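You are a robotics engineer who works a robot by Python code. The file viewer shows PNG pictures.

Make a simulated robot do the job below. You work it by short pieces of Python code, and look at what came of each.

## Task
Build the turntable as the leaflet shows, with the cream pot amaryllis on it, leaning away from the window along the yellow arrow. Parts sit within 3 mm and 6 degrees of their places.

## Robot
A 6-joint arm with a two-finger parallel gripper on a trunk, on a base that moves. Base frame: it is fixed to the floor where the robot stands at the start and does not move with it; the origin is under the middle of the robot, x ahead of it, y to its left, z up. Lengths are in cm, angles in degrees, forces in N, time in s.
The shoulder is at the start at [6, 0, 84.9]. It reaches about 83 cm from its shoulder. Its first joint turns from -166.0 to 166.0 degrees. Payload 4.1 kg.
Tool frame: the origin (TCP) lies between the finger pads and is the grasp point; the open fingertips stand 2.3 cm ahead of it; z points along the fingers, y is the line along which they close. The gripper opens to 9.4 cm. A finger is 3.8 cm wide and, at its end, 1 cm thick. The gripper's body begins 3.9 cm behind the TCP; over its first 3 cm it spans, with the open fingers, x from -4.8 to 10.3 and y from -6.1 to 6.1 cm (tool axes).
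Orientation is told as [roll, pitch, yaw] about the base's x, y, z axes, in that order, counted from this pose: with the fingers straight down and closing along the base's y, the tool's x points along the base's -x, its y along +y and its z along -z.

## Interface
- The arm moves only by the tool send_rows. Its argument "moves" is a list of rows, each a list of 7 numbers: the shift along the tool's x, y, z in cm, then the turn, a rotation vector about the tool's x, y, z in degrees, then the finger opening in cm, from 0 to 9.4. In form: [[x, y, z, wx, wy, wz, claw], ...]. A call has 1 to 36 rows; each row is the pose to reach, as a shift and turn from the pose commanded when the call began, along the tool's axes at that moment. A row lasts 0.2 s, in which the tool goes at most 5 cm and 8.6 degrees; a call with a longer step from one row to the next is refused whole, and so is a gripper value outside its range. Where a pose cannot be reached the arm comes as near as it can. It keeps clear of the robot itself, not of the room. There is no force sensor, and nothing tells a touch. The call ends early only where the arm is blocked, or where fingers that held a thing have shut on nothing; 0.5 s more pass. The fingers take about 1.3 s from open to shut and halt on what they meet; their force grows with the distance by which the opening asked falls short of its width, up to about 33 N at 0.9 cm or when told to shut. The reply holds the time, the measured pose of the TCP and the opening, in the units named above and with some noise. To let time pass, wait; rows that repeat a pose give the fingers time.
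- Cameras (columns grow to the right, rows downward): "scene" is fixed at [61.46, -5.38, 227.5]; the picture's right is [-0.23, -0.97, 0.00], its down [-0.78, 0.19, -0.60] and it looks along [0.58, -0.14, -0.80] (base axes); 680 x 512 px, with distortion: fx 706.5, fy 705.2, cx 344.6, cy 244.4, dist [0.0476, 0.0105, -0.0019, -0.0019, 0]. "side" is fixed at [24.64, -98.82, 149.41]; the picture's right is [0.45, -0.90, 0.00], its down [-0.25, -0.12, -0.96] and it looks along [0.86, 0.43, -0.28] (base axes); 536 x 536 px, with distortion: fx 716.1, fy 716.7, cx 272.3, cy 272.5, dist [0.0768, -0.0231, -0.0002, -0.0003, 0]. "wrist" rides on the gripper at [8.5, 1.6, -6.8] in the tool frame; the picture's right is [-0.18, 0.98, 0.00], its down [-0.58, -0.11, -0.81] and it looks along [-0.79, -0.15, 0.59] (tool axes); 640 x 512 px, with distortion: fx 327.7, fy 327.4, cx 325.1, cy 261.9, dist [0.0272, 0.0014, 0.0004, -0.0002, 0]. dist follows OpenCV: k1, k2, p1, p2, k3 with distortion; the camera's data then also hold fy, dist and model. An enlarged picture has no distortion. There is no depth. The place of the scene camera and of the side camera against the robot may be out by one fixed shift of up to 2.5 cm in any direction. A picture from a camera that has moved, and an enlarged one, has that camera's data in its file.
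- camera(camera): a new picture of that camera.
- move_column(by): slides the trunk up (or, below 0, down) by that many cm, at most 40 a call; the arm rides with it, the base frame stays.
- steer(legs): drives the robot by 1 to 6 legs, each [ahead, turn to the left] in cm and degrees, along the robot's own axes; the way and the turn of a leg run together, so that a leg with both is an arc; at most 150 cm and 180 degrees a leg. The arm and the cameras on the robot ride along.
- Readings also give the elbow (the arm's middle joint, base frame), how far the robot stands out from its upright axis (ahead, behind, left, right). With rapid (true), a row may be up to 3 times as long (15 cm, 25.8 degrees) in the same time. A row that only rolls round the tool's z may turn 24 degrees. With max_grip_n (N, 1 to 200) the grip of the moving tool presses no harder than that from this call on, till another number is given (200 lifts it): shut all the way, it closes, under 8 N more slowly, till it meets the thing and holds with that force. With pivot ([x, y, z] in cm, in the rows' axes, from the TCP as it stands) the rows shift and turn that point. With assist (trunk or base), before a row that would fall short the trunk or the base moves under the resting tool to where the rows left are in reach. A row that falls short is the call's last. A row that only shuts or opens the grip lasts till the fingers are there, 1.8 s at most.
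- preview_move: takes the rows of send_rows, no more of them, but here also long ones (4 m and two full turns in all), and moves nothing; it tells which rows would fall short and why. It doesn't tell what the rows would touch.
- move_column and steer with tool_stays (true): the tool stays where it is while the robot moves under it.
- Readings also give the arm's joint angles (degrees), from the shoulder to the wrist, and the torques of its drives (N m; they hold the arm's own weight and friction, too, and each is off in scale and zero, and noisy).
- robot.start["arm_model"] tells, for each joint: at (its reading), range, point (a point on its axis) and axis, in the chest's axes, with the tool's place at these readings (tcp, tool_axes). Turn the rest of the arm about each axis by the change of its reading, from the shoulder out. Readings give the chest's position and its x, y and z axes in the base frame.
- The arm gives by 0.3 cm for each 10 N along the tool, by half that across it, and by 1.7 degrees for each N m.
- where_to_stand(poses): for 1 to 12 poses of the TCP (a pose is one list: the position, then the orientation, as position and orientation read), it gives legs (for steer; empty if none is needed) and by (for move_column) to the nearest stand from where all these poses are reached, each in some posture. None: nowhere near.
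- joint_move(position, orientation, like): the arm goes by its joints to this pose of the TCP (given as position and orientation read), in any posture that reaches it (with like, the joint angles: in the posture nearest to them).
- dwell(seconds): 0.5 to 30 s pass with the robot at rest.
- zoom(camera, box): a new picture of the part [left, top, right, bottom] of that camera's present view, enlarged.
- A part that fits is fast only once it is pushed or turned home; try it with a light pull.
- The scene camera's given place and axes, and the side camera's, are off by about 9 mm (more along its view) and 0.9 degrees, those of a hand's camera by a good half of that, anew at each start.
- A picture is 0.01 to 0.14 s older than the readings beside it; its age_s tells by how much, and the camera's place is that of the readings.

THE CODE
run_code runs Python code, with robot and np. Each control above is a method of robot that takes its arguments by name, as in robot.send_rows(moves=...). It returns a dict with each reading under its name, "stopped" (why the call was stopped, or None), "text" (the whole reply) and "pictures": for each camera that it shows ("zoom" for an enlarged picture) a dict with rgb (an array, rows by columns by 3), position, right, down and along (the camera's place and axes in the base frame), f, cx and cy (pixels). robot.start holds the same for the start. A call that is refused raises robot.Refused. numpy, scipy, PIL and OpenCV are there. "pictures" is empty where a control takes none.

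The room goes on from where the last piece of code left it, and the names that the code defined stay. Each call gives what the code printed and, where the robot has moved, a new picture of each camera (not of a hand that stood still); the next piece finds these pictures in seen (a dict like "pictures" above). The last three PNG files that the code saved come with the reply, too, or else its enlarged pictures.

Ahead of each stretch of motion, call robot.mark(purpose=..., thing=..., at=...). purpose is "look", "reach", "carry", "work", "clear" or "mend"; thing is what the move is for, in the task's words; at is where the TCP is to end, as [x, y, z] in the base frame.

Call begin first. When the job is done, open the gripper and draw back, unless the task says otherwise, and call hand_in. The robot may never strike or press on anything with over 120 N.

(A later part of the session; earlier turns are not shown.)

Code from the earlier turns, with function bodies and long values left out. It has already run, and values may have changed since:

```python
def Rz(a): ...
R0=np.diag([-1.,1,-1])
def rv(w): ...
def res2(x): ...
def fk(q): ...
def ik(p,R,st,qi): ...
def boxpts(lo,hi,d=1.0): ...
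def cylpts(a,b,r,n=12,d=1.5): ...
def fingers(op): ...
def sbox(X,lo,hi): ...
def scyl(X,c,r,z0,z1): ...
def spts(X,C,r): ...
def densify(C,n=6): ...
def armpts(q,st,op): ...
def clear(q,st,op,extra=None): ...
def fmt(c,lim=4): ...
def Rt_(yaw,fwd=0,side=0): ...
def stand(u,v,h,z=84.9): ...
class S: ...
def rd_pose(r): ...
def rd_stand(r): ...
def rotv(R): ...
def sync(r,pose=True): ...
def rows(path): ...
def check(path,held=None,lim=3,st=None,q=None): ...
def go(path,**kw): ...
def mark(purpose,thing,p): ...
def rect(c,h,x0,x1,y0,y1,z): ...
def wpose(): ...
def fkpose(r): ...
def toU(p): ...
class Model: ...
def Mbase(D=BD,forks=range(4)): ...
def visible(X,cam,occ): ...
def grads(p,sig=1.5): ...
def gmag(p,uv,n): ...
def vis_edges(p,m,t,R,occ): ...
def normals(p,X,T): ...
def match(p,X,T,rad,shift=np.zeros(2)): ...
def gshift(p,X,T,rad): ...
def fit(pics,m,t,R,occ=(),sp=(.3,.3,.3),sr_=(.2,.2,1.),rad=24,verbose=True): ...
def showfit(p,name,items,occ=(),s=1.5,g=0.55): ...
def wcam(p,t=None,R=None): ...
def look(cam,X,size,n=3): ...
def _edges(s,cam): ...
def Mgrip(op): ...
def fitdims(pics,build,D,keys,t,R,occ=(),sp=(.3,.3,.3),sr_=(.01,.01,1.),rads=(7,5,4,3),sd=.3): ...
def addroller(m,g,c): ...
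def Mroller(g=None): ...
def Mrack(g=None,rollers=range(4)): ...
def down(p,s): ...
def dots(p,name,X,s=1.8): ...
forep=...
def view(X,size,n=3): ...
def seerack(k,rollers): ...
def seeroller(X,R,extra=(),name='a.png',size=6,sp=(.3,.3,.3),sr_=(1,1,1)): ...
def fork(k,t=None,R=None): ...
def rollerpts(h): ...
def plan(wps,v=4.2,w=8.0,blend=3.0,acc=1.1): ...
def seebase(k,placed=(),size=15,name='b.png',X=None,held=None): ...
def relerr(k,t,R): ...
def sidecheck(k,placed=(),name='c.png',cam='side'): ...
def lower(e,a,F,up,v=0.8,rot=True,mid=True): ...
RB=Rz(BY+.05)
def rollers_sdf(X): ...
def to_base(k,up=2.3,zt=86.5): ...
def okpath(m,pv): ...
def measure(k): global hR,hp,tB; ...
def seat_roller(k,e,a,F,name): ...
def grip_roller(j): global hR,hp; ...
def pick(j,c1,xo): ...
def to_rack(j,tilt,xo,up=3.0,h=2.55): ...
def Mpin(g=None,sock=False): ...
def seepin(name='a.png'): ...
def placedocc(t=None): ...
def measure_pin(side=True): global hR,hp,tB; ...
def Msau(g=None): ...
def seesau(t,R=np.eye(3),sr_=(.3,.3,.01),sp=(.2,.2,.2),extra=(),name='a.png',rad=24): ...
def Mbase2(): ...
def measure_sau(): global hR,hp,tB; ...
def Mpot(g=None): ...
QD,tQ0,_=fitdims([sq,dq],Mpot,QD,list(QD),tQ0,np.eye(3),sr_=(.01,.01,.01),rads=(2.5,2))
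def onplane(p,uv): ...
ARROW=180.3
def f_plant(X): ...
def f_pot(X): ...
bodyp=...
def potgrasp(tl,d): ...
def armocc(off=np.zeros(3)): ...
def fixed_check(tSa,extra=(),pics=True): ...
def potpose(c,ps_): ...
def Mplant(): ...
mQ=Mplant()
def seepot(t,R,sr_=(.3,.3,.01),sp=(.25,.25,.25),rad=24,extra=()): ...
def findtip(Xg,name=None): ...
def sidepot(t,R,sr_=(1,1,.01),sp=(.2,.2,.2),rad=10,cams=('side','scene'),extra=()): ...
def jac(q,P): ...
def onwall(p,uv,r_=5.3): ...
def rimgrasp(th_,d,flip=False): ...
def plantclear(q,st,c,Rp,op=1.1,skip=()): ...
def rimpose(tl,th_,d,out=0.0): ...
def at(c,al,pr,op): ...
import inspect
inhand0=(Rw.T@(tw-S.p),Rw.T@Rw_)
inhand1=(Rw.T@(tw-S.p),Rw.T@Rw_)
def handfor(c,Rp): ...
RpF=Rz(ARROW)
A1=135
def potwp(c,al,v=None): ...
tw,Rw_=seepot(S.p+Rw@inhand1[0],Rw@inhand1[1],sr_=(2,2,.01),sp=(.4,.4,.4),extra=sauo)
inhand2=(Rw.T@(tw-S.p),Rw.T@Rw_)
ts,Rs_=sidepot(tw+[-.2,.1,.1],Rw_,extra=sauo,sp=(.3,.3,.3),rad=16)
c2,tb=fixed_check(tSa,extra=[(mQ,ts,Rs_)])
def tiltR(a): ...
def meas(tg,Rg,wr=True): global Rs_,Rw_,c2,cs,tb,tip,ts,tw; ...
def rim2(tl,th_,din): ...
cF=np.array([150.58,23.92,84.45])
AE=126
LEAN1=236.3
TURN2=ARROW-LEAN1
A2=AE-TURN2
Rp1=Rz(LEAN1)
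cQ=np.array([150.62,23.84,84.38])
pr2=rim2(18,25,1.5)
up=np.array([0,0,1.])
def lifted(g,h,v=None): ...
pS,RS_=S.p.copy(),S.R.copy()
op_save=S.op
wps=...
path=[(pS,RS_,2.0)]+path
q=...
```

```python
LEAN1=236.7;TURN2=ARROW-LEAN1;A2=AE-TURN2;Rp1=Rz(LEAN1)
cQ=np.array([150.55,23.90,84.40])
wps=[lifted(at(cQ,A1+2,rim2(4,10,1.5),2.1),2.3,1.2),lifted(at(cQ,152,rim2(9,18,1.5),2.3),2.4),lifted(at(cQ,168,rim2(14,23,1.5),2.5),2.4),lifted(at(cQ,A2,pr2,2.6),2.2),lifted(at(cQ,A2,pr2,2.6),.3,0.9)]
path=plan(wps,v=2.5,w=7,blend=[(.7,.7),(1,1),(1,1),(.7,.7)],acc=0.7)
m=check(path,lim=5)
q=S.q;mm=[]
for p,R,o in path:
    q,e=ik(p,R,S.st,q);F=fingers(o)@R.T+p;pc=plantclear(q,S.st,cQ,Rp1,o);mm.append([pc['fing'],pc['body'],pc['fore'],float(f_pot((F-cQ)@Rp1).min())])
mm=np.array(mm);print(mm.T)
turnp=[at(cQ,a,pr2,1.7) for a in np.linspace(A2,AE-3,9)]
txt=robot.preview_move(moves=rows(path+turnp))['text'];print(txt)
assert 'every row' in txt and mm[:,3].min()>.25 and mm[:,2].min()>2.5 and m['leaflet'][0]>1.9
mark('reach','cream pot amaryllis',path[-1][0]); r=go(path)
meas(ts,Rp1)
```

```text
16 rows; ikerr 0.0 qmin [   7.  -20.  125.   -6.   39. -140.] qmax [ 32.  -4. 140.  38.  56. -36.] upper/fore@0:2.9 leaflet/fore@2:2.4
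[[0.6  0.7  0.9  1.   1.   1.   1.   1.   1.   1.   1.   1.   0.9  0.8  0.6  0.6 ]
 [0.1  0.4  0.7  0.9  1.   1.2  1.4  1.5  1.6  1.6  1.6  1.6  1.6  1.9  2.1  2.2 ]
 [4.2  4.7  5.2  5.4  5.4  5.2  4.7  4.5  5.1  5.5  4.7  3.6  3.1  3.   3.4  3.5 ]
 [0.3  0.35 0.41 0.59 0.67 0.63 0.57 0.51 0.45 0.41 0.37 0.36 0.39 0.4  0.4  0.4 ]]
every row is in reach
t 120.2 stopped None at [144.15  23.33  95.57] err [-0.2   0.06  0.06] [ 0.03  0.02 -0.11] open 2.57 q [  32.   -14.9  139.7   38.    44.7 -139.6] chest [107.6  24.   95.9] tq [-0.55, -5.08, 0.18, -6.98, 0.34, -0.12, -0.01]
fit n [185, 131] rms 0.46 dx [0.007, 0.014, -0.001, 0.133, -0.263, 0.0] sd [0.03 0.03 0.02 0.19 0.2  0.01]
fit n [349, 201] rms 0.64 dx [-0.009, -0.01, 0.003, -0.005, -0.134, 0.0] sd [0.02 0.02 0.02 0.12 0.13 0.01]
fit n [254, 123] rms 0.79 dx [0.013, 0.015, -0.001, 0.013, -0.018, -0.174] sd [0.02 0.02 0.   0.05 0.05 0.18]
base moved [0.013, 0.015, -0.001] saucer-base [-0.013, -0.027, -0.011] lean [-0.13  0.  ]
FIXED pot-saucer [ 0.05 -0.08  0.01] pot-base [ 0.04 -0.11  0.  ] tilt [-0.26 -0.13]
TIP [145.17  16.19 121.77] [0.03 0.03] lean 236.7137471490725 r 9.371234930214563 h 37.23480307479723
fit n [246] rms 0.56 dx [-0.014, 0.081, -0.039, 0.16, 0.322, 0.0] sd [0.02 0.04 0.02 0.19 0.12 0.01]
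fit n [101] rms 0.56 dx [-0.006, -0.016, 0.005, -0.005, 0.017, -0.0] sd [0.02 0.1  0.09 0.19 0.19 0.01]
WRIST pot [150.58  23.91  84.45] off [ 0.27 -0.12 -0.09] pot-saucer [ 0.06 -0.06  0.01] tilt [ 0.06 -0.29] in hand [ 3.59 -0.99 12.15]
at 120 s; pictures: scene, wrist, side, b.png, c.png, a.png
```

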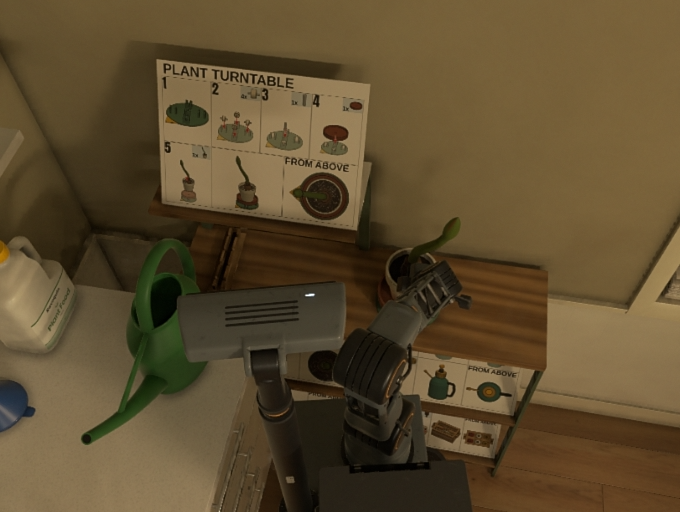

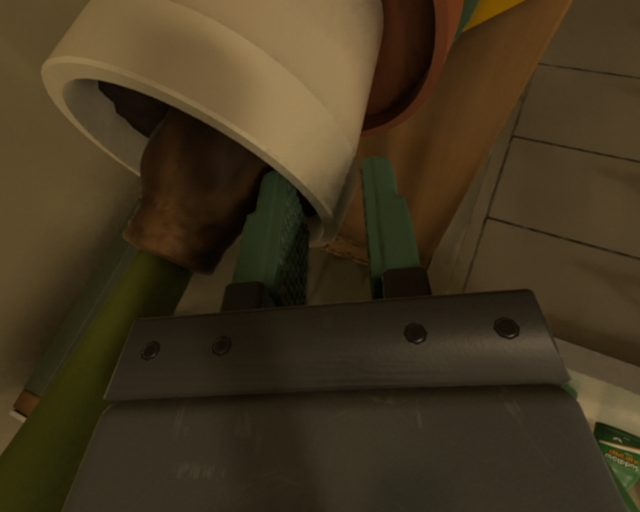

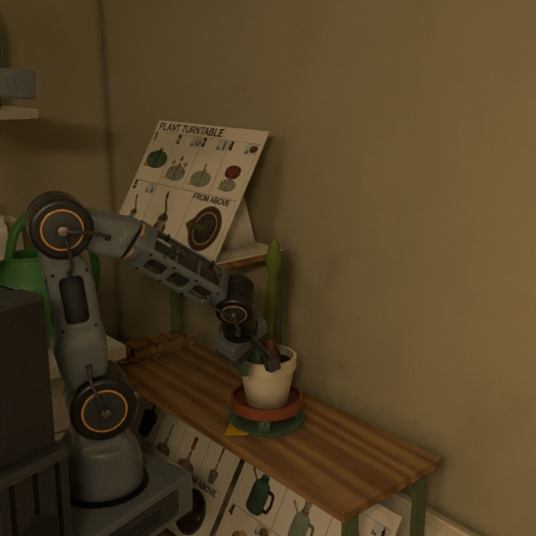

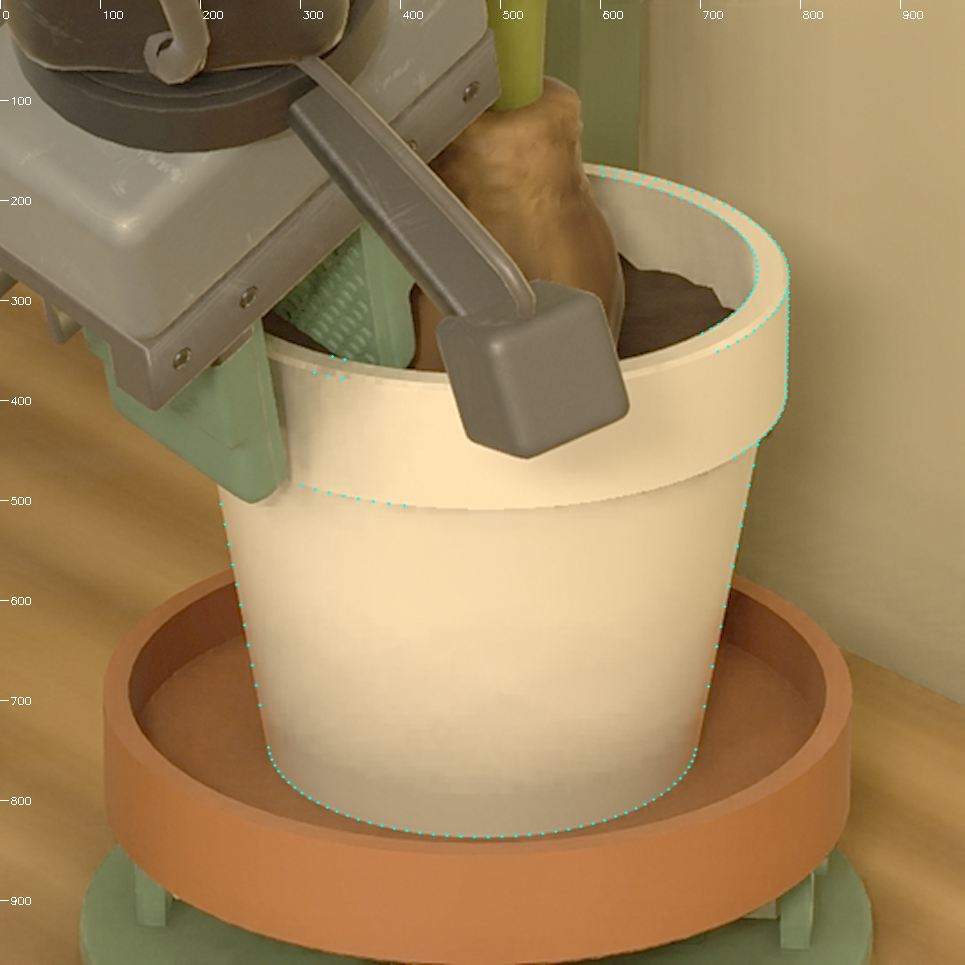

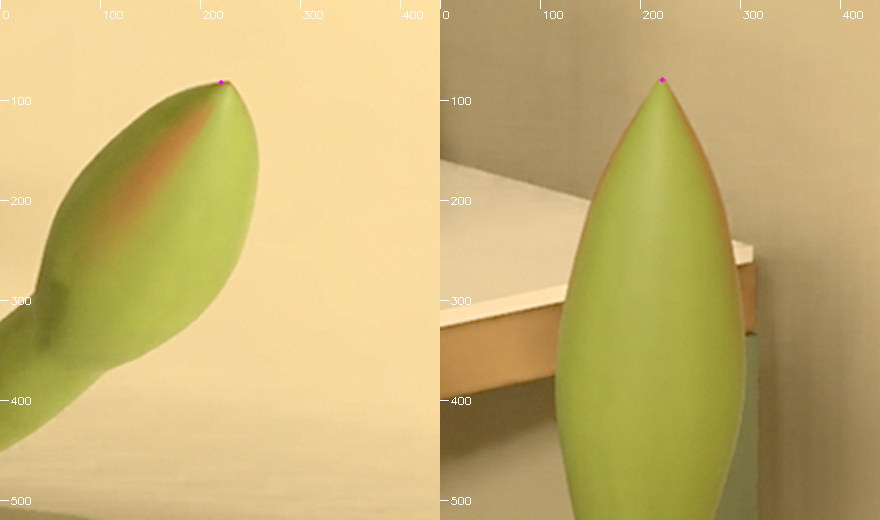

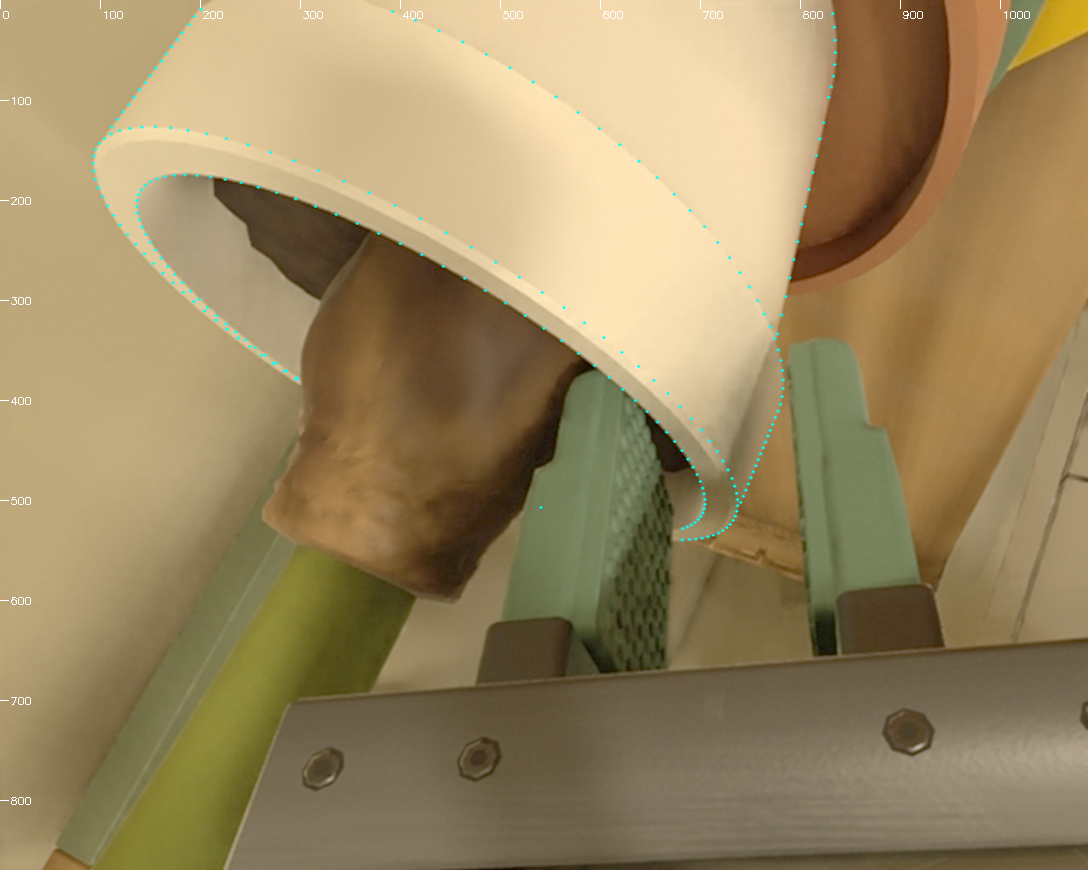

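```python
def padpos(ih):
    """tool-y of first contact for the inner (-) and the outer (+) pad"""
    t,Rp=ih;xs=np.linspace(-1.9,1.9,39);zs=np.linspace(-1,2.3,166);G=np.array([[x,0,z] for x in xs for z in zs]);out=[]
    for sg in(-1,1):
        for y in np.arange(1.4,0,-.005):
            X=(G+[0,sg*y,0]-t)@Rp;r_=np.hypot(X[:,0],X[:,1])
            if ((r_>QD['Ri'])&(r_<QD['R'])&(X[:,2]<QD['H'])&(X[:,2]>QD['hc'])).any():break
        out.append(sg*y)
    return np.array(out),np.mean(out),out[1]-out[0]
print(padpos(inhand0),padpos(inhand1),padpos(inhand2))
pw,Rw=wpose();ih=(Rw.T@(tw-S.p),Rw.T@Rw_);print(padpos(ih))
ih=(Rw.T@(tw-S.p+[0,0,.25]),Rw.T@Rw_);print(padpos(ih))
```

```text
(array([-0.44,  0.7 ]), np.float64(0.12999999999999723), np.float64(1.1300000000000354)) (array([-0.42,  0.69]), np.float64(0.13499999999999712), np.float64(1.1100000000000358)) (array([-0.42,  0.68]), np.float64(0.13249999999999718), np.float64(1.0950000000000362))
(array([-0.84,  0.82]), np.float64(-0.00749999999999984), np.float64(1.6550000000000242))
(array([-0.91,  0.82]), np.float64(-0.04499999999999904), np.float64(1.7300000000000226))
at 120 s; pictures: none, as the robot has not moved
```

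```python
pt=S.p+[0,0,-.3]-0.16*S.R[:,1]
print(padpos((Rw.T@(tw-pt),Rw.T@Rw_)))
mark('reach','cream pot amaryllis',pt)
r=go([((S.p+pt)/2,S.R,2.6),(pt,S.R,2.3),(pt,S.R,0.0)],max_grip_n=15)
meas(ts,Rp1)
```

```text
(array([-0.77,  0.98]), np.float64(0.10749999999999771), np.float64(1.7450000000000223))
t 121.4 stopped None at [144.33  23.35  95.24] err [-0.16  0.07 -0.03] [ 0.29  0.27 -0.35] open 1.9 q [  31.8  -14.3  139.6   37.9   44.4 -139.4] chest [107.59  24.    95.9 ] tq [-0.84, -4.42, 0.12, -6.5, 0.26, -0.15, -0.07]
fit n [184, 133] rms 0.48 dx [0.007, 0.065, 0.004, 0.119, -0.433, -0.0] sd [0.03 0.03 0.02 0.19 0.2  0.01]
fit n [350, 200] rms 0.67 dx [0.001, 0.042, 0.004, -0.017, -0.31, -0.0] sd [0.02 0.02 0.02 0.12 0.13 0.01]
fit n [255, 126] rms 0.79 dx [0.007, 0.005, -0.001, 0.01, -0.014, -0.062] sd [0.02 0.02 0.   0.05 0.05 0.17]
base moved [0.007, 0.005, -0.001] saucer-base [-0.006, 0.025, -0.007] lean [-0.31  0.02]
FIXED pot-saucer [ 0.06 -0.06  0.01] pot-base [ 0.05 -0.03  0.01] tilt [-0.43 -0.12]
TIP [145.17  16.2  121.76] [0.01 0.01] lean 236.86508835672012 r 9.425164518722832 h 37.218613879240124
fit n [243] rms 0.62 dx [0.015, 0.043, -0.014, 0.132, 0.317, 0.0] sd [0.03 0.04 0.02 0.19 0.11 0.01]
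fit n [103] rms 0.46 dx [-0.009, -0.037, 0.001, -0.007, 0.006, -0.0] sd [0.02 0.1  0.09 0.19 0.19 0.01]
WRIST pot [150.62  23.94  84.48] off [ 0.3  -0.16 -0.06] pot-saucer [ 0.07 -0.02  0.01] tilt [-0.12 -0.25] in hand [ 3.44 -1.09 11.89]
at 121 s; pictures: scene, wrist, side, b.png, c.png, a.png
```

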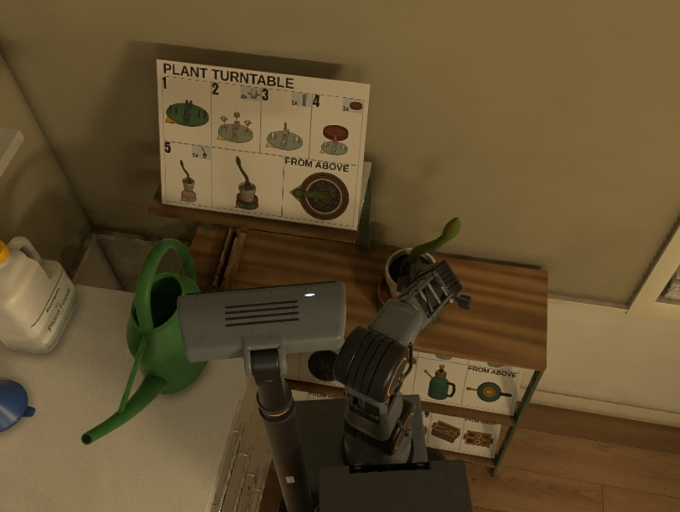

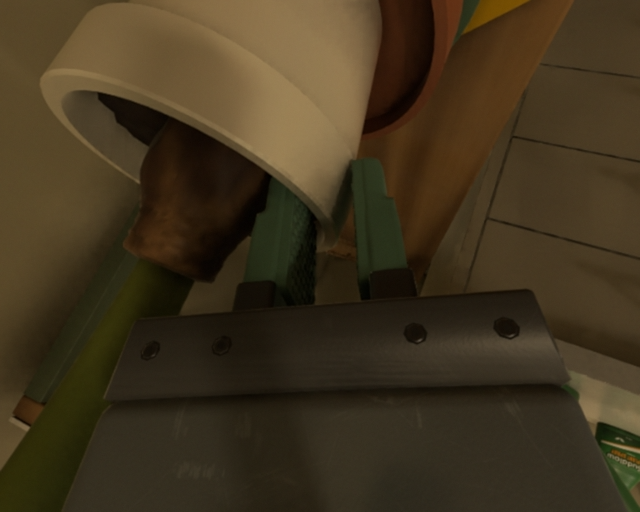

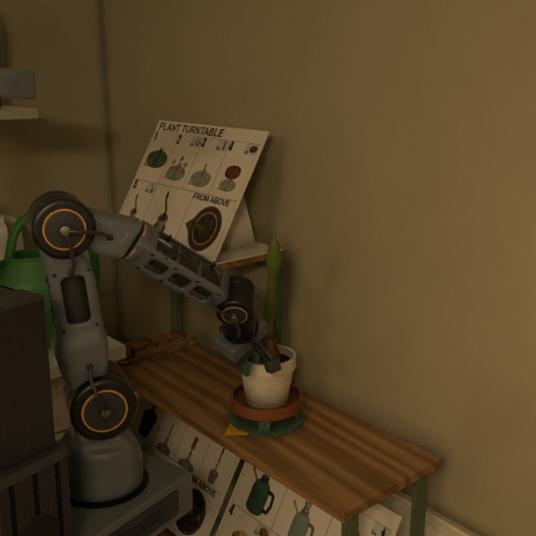

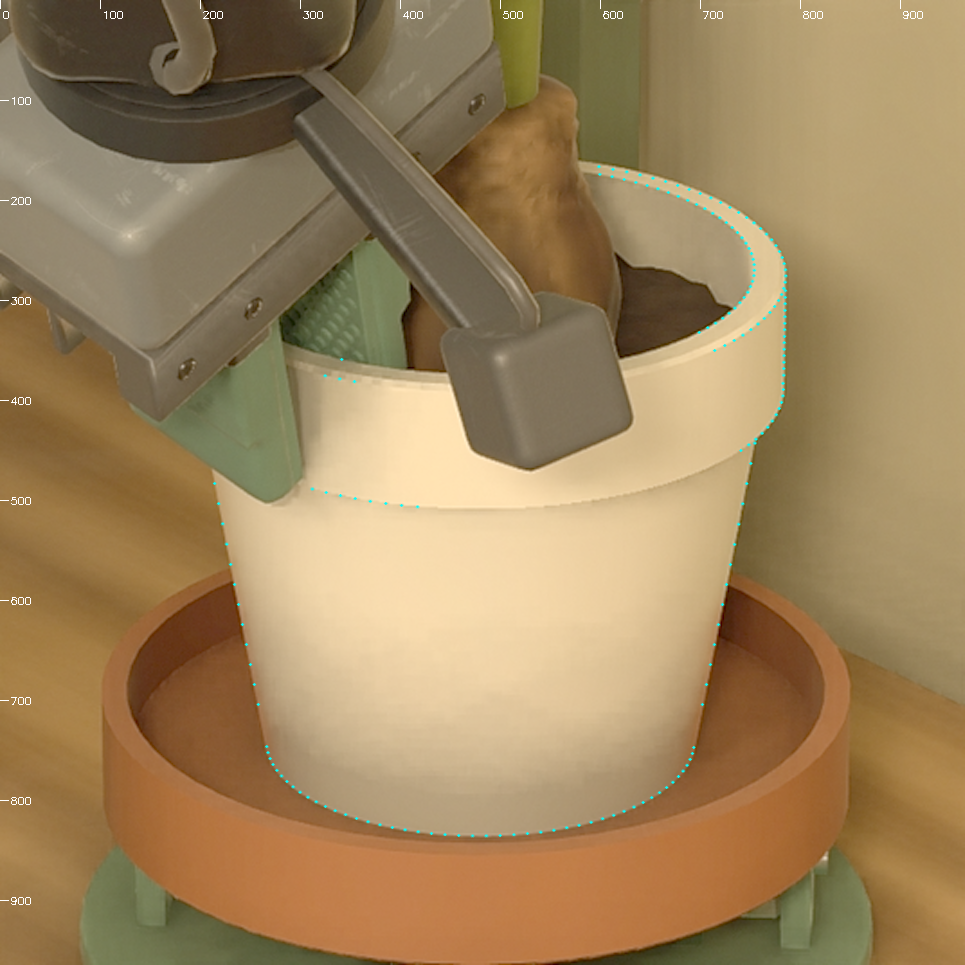

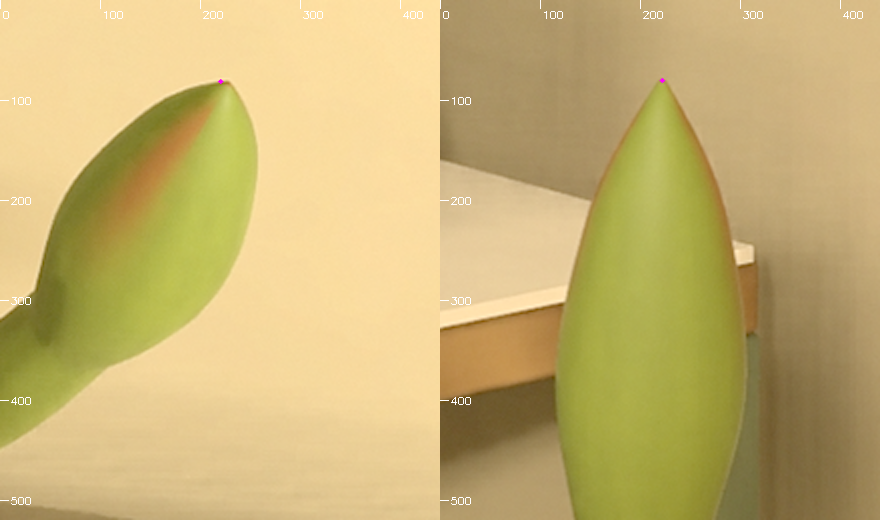

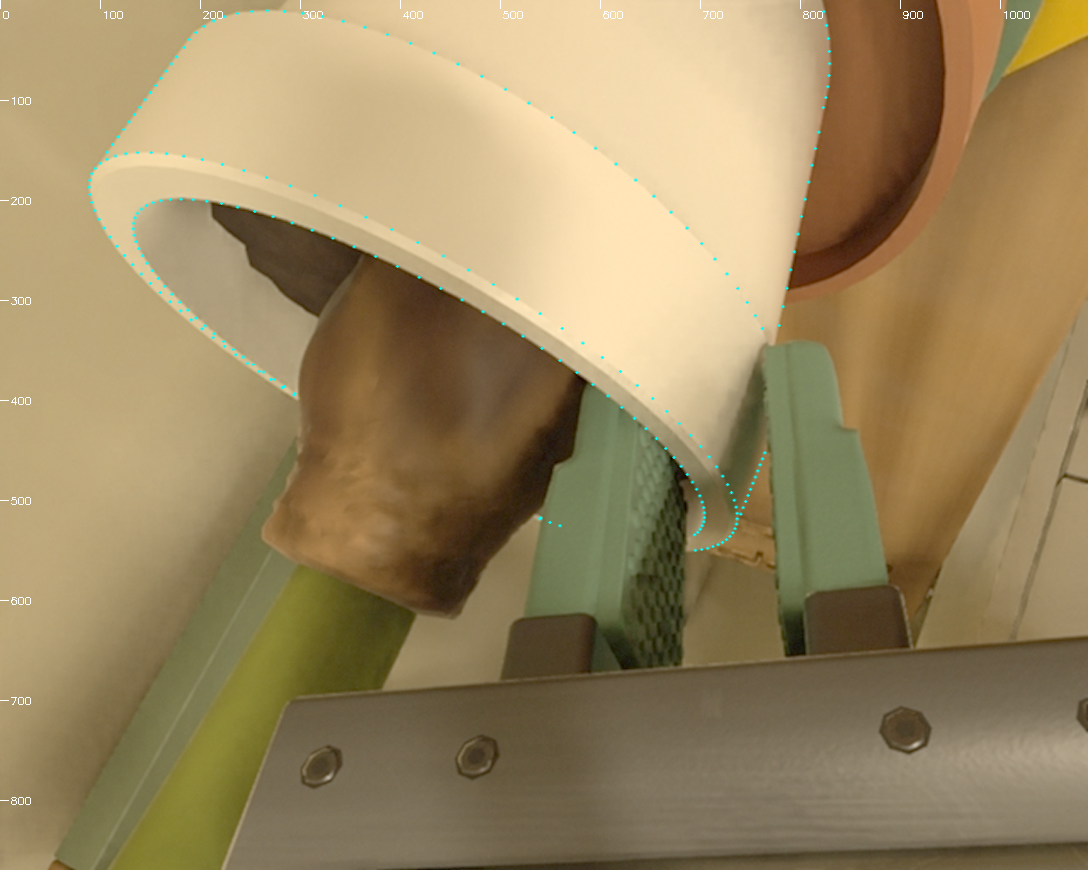

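```python
ax=np.array([150.55,23.99,0]);TURN2=ARROW-236.8
n=17;s=np.arange(1,n+1)/n;s=(1-np.cos(np.pi*s))/2
p0,R0_=S.p.copy(),S.R.copy()
path=[(ax+Rz(TURN2*k)@(p0-ax),Rz(TURN2*k)@R0_,0.0) for k in s]
m=check(path,lim=6)
q=S.q;mm=[]
for k,(p,R,o) in zip(s,path):
    q,e=ik(p,R,S.st,q);pc=plantclear(q,S.st,cQ,Rz(236.8+TURN2*k),1.9);mm.append([pc['body'],pc['fore'],pc['upp']])
mm=np.array(mm);print(mm.T)
txt=robot.preview_move(moves=rows(path))['text'];print(txt)
assert 'every row' in txt and mm[:,1].min()>2.5 and m['upper'][0]>2.4
mark('work','turntable with the cream pot amaryllis',path[-1][0]); r=go(path)
meas(ts,Rz(ARROW))
```

```text
17 rows; ikerr 0.0 qmin [   0.  -20.  140.  -29.   25. -139.] qmax [ 32. -14. 144.  38.  44.  -5.] upper/body@16:3.3 leaflet/body@16:5.4
[[ 2.1  2.1  2.1  2.1  2.1  2.1  2.1  2.1  2.1  2.1  2.2  2.2  2.2  2.2  2.2  2.2  2.2]
 [ 3.5  3.5  3.5  3.6  3.9  4.3  4.9  5.   4.6  3.6  3.   3.1  3.4  3.6  3.7  3.7  3.7]
 [28.2 28.2 28.3 28.4 28.5 28.2 27.8 27.4 26.9 26.4 25.9 25.4 25.  24.7 24.4 24.3 24.2]]
every row is in reach
t 125.0 stopped None at [146.38  28.63  95.28] err [-0.24 -0.02  0.01] [0.52 0.31 0.06] open 1.8 q [  0.7 -14.9 139.8 -28.   31.1  -5.7] chest [107.58  24.    95.91] tq [-0.86, -4.69, 0.15, -5.95, -0.39, -0.67, -0.08]
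fit n [343, 201] rms 0.42 dx [-0.092, -0.087, 0.035, -0.646, -0.398, 0.0] sd [0.02 0.02 0.01 0.12 0.11 0.01]
fit n [350, 168] rms 0.69 dx [0.172, 0.12, -0.002, -0.258, -0.122, -0.0] sd [0.02 0.01 0.01 0.13 0.13 0.01]
fit n [277, 119] rms 0.77 dx [0.018, -0.021, -0.001, 0.012, -0.005, -0.313] sd [0.01 0.02 0.   0.05 0.05 0.16]
base moved [0.018, -0.021, -0.001] saucer-base [0.155, 0.171, -0.009] lean [-0.12  0.26]
FIXED pot-saucer [-0.2  -0.26  0.05] pot-base [-0.05 -0.09  0.04] tilt [-0.4   0.65]
TIP [140.66  24.   121.83] [0.02 0.02] lean 180.01239872866975 r 9.569753458453112 h 37.25785454534838
fit n [228] rms 0.55 dx [0.092, 0.07, -0.117, 0.219, 0.181, 0.0] sd [0.04 0.03 0.02 0.16 0.18 0.01]
fit n [104] rms 0.6 dx [-0.001, -0.036, -0.002, -0.006, -0.008, -0.0] sd [0.09 0.05 0.09 0.2  0.19 0.01]
WRIST pot [150.6   23.88  84.41] off [ 0.37 -0.13 -0.17] pot-saucer [-0.2  -0.23  0.05] tilt [-0.22  0.43] in hand [ 3.49 -1.15 11.97]
at 125 s; pictures: scene, wrist, side, b.png, c.png, a.png
```

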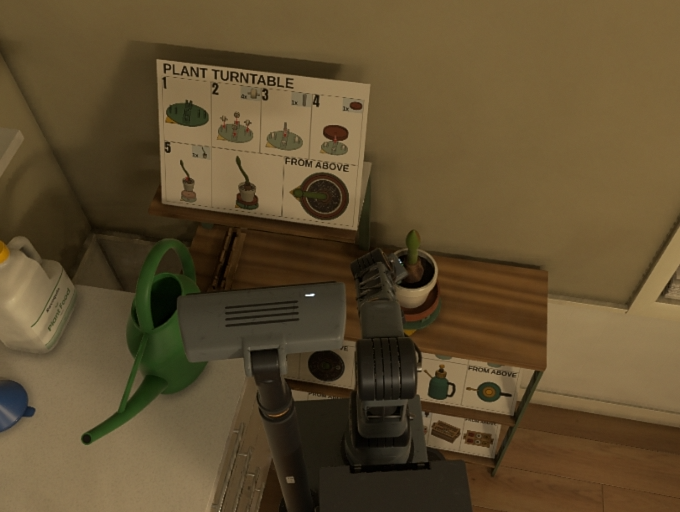

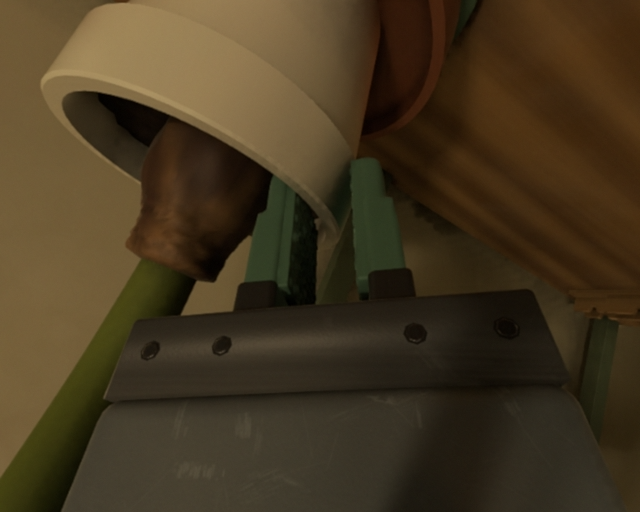

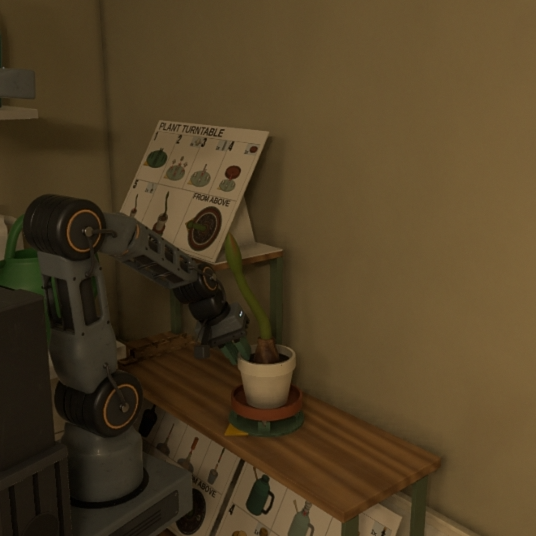

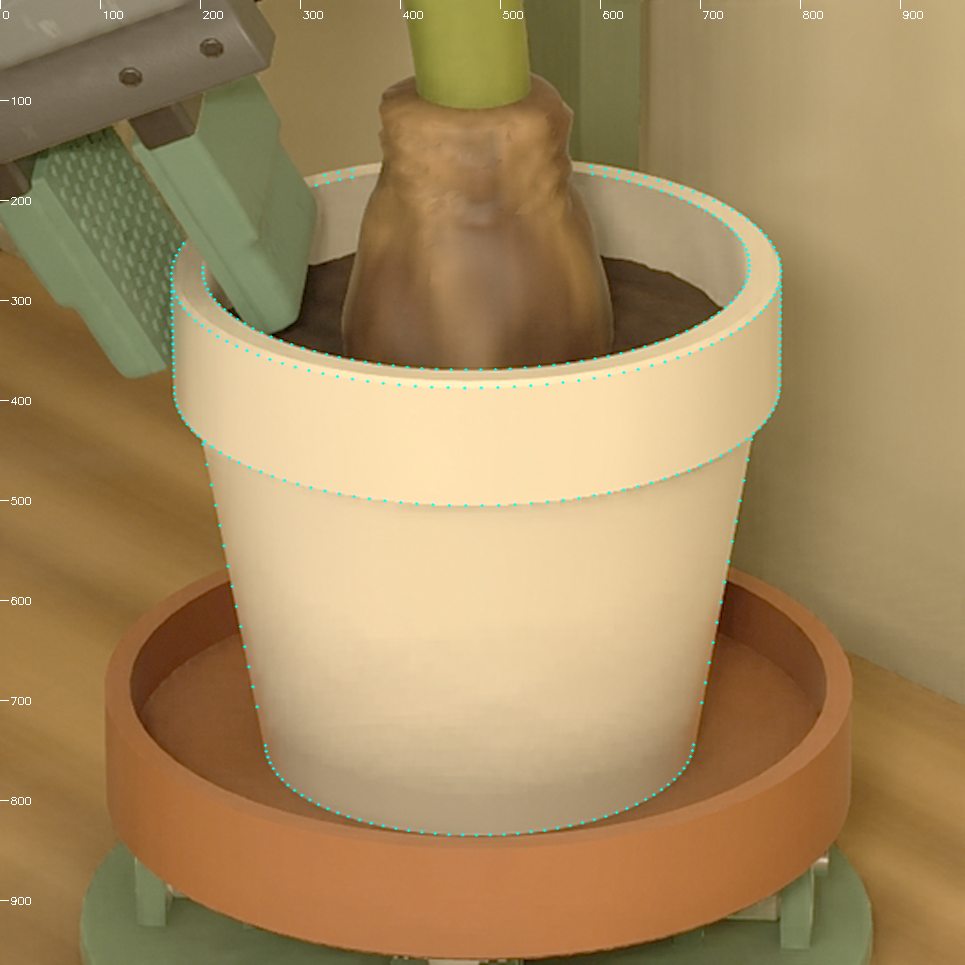

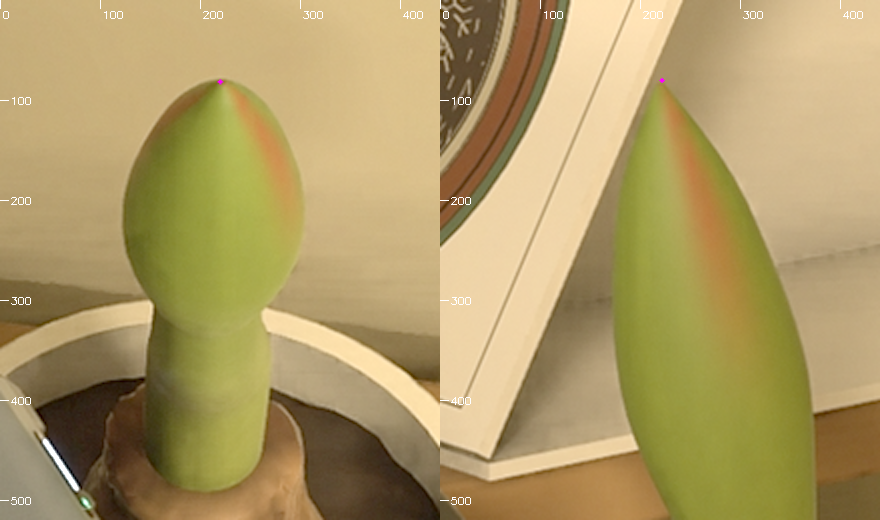

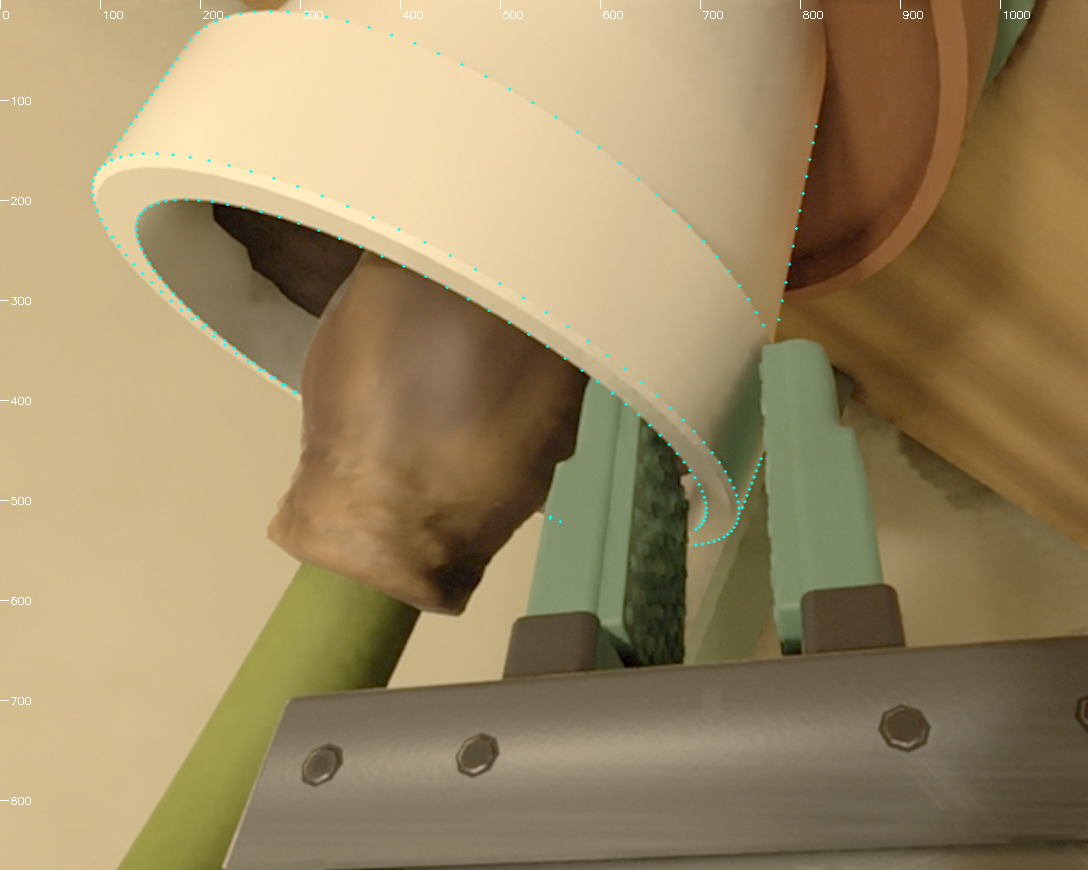

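```python
ps_,pc_=fixed_check.p
showfit(ps_,'a.png',[(Msau(),c2,np.eye(3))],[(mQ,ts,Rs_)],2.0)
showfit(pc_,'b.png',[(Msau(),c2,np.eye(3)),(mQ,ts,Rs_)],armocc(),1.6)
print(np.degrees(np.arctan2(RB[1,0],RB[0,0])));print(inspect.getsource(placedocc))
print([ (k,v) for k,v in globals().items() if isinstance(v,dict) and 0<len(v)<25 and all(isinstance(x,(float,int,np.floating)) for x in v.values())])
```

```text
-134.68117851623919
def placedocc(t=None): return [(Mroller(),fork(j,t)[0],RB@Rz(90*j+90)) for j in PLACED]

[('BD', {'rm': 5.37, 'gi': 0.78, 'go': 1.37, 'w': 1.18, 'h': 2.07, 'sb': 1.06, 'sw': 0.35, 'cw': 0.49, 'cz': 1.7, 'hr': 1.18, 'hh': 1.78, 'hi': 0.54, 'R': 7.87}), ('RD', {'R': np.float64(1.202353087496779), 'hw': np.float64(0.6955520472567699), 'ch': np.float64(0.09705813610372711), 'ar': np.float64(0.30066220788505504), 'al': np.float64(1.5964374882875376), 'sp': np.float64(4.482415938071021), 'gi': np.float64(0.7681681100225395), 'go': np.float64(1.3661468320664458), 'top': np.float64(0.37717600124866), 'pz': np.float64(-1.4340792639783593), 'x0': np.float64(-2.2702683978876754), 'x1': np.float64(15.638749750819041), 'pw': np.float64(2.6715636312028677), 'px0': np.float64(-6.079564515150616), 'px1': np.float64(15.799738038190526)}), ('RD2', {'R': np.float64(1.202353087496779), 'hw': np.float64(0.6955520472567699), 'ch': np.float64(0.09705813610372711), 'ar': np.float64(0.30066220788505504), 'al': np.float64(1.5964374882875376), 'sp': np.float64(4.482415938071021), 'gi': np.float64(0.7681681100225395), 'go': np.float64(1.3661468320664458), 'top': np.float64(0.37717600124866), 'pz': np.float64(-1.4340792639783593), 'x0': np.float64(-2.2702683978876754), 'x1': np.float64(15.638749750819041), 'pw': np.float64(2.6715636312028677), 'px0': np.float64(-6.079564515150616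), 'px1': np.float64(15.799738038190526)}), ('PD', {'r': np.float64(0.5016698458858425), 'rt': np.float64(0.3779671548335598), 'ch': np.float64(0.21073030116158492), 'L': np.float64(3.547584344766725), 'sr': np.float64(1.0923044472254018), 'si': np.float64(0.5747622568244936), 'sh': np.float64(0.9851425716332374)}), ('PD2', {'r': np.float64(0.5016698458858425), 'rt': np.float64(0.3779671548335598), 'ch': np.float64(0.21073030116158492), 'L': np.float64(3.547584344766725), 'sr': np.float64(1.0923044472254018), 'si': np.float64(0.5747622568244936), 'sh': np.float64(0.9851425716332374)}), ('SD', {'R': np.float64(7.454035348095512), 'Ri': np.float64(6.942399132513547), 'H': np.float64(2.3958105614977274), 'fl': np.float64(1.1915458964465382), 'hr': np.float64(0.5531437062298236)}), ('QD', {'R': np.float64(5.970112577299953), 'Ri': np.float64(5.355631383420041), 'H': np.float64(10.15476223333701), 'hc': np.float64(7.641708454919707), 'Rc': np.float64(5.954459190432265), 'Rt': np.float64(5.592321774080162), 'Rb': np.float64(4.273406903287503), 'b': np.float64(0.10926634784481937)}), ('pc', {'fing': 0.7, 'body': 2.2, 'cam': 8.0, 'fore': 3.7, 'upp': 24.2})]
at 125 s; pictures: a.png, b.png
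```

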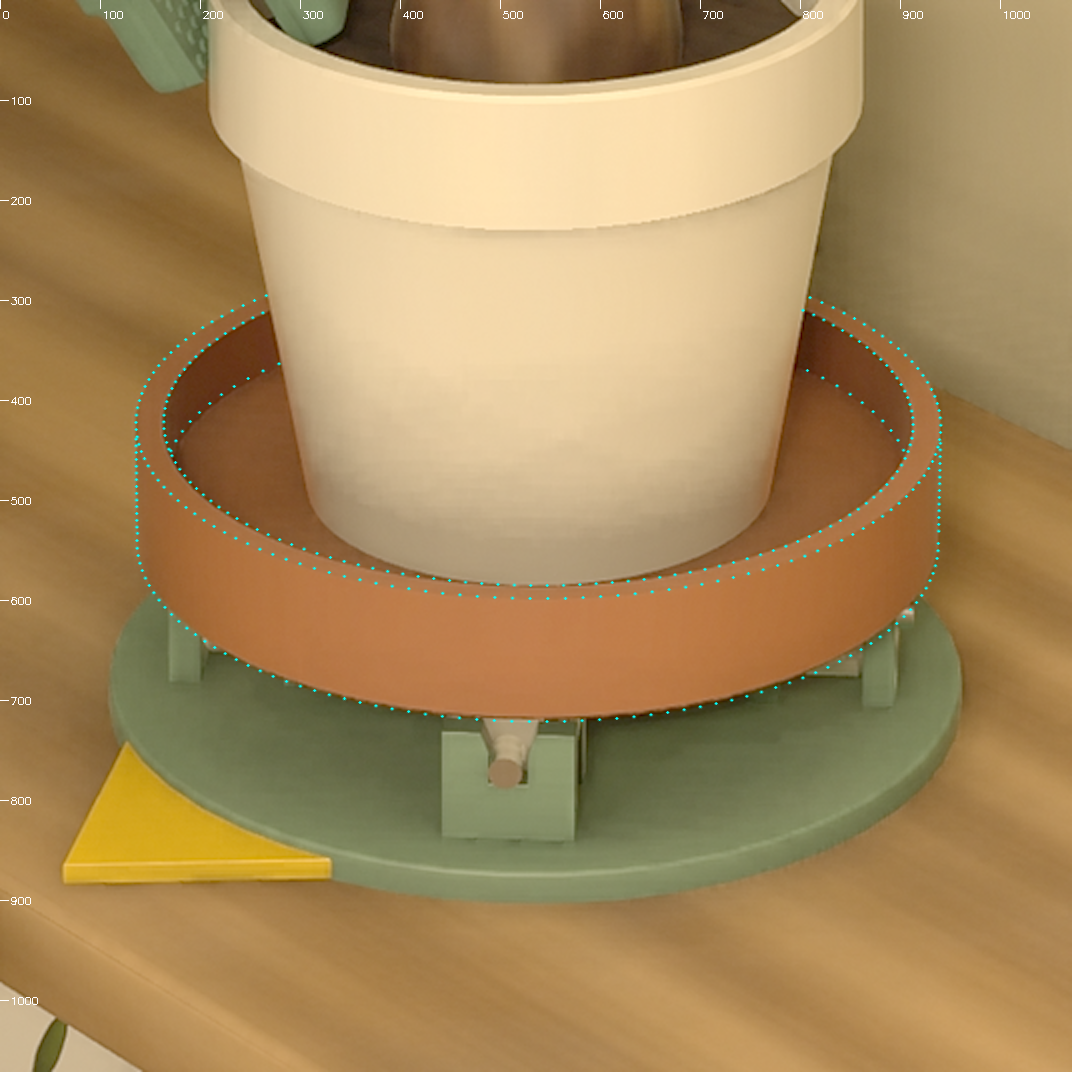

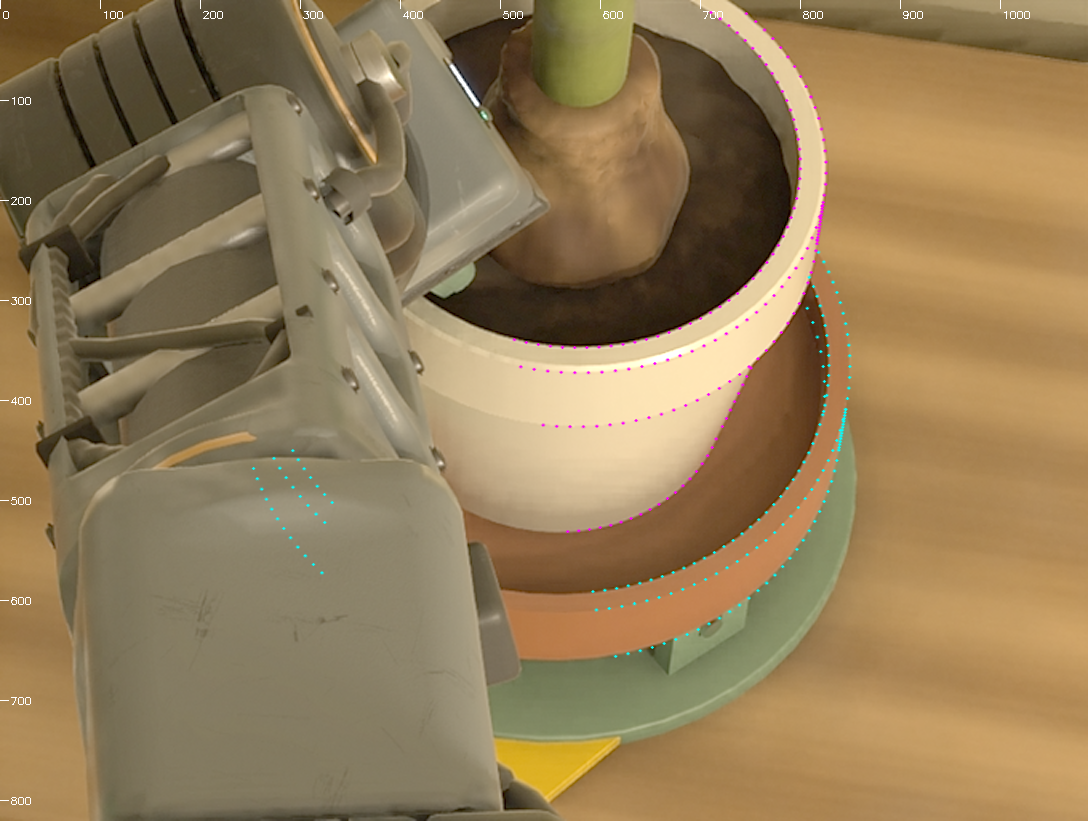

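```python
def nudge(d,turn=0,tilt=(0,0),n=4,purpose='mend',**kw):
    c=ts+[.33,-.13,-.15];p0,R0_=S.p.copy(),S.R.copy();s=(1-np.cos(np.pi*np.arange(1,n+1)/n))/2
    path=[]
    for k in s:
        D=tiltR(np.array(tilt)*k)@Rz(turn*k);path.append((c+np.array(d)*k+D@(p0-c),D@R0_,S.op))
    check(path[-1:],lim=4);mark(purpose,'cream pot amaryllis on the saucer',path[-1][0]);return go(path,**kw)
r=nudge([.27,.27,0],turn=-2.5)
meas(ts+[.25,.25,0],Rz(ARROW))
```

```text
1 rows; ikerr 0.0 qmin [ -1. -13. 138. -32.  32.   1.] qmax [ -1. -13. 138. -32.  32.   1.] upper/body@0:2.5
t 126.2 stopped None at [146.85  29.06  95.37] err [-0.25 -0.03  0.1 ] [ 0.32  0.1  -0.03] open 1.79 q [ -0.8 -13.3 138.5 -30.7  32.5   0.1] chest [107.57  23.98  95.91] tq [-1.42, -5.12, 0.15, -6.84, -0.35, -1.19, -0.1]
fit n [341, 205] rms 0.46 dx [0.042, -0.07, 0.014, -1.084, -0.429, -0.0] sd [0.02 0.02 0.01 0.12 0.11 0.01]
fit n [350, 169] rms 0.67 dx [0.02, 0.01, -0.002, -0.28, -0.152, -0.0] sd [0.02 0.01 0.01 0.13 0.13 0.01]
fit n [278, 112] rms 0.77 dx [0.018, -0.022, -0.0, 0.011, -0.004, -0.323] sd [0.01 0.01 0.   0.05 0.05 0.16]
base moved [0.018, -0.022, -0.0] saucer-base [0.175, 0.181, -0.011] lean [-0.15  0.28]
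FIXED pot-saucer [ 0.07 -0.09  0.07] pot-base [0.24 0.09 0.06] tilt [-0.43  1.08]
TIP [140.94  24.89 121.8 ] [0.04 0.04] lean 175.80075549822232 r 9.608307591947797 h 37.2079199067464
fit n [229] rms 0.57 dx [0.067, 0.06, -0.107, 0.163, 0.169, -0.0] sd [0.04 0.03 0.02 0.16 0.19 0.01]
fit n [100] rms 0.53 dx [-0.012, -0.023, 0.001, -0.011, -0.022, 0.0] sd [0.1  0.05 0.09 0.2  0.19 0.01]
WRIST pot [150.87  24.05  84.43] off [ 0.35 -0.14 -0.16] pot-saucer [ 0.08 -0.07  0.07] tilt [-0.26  0.92] in hand [ 3.54 -1.21 11.97]
at 126 s; pictures: scene, wrist, side, b.png, c.png, a.png
```

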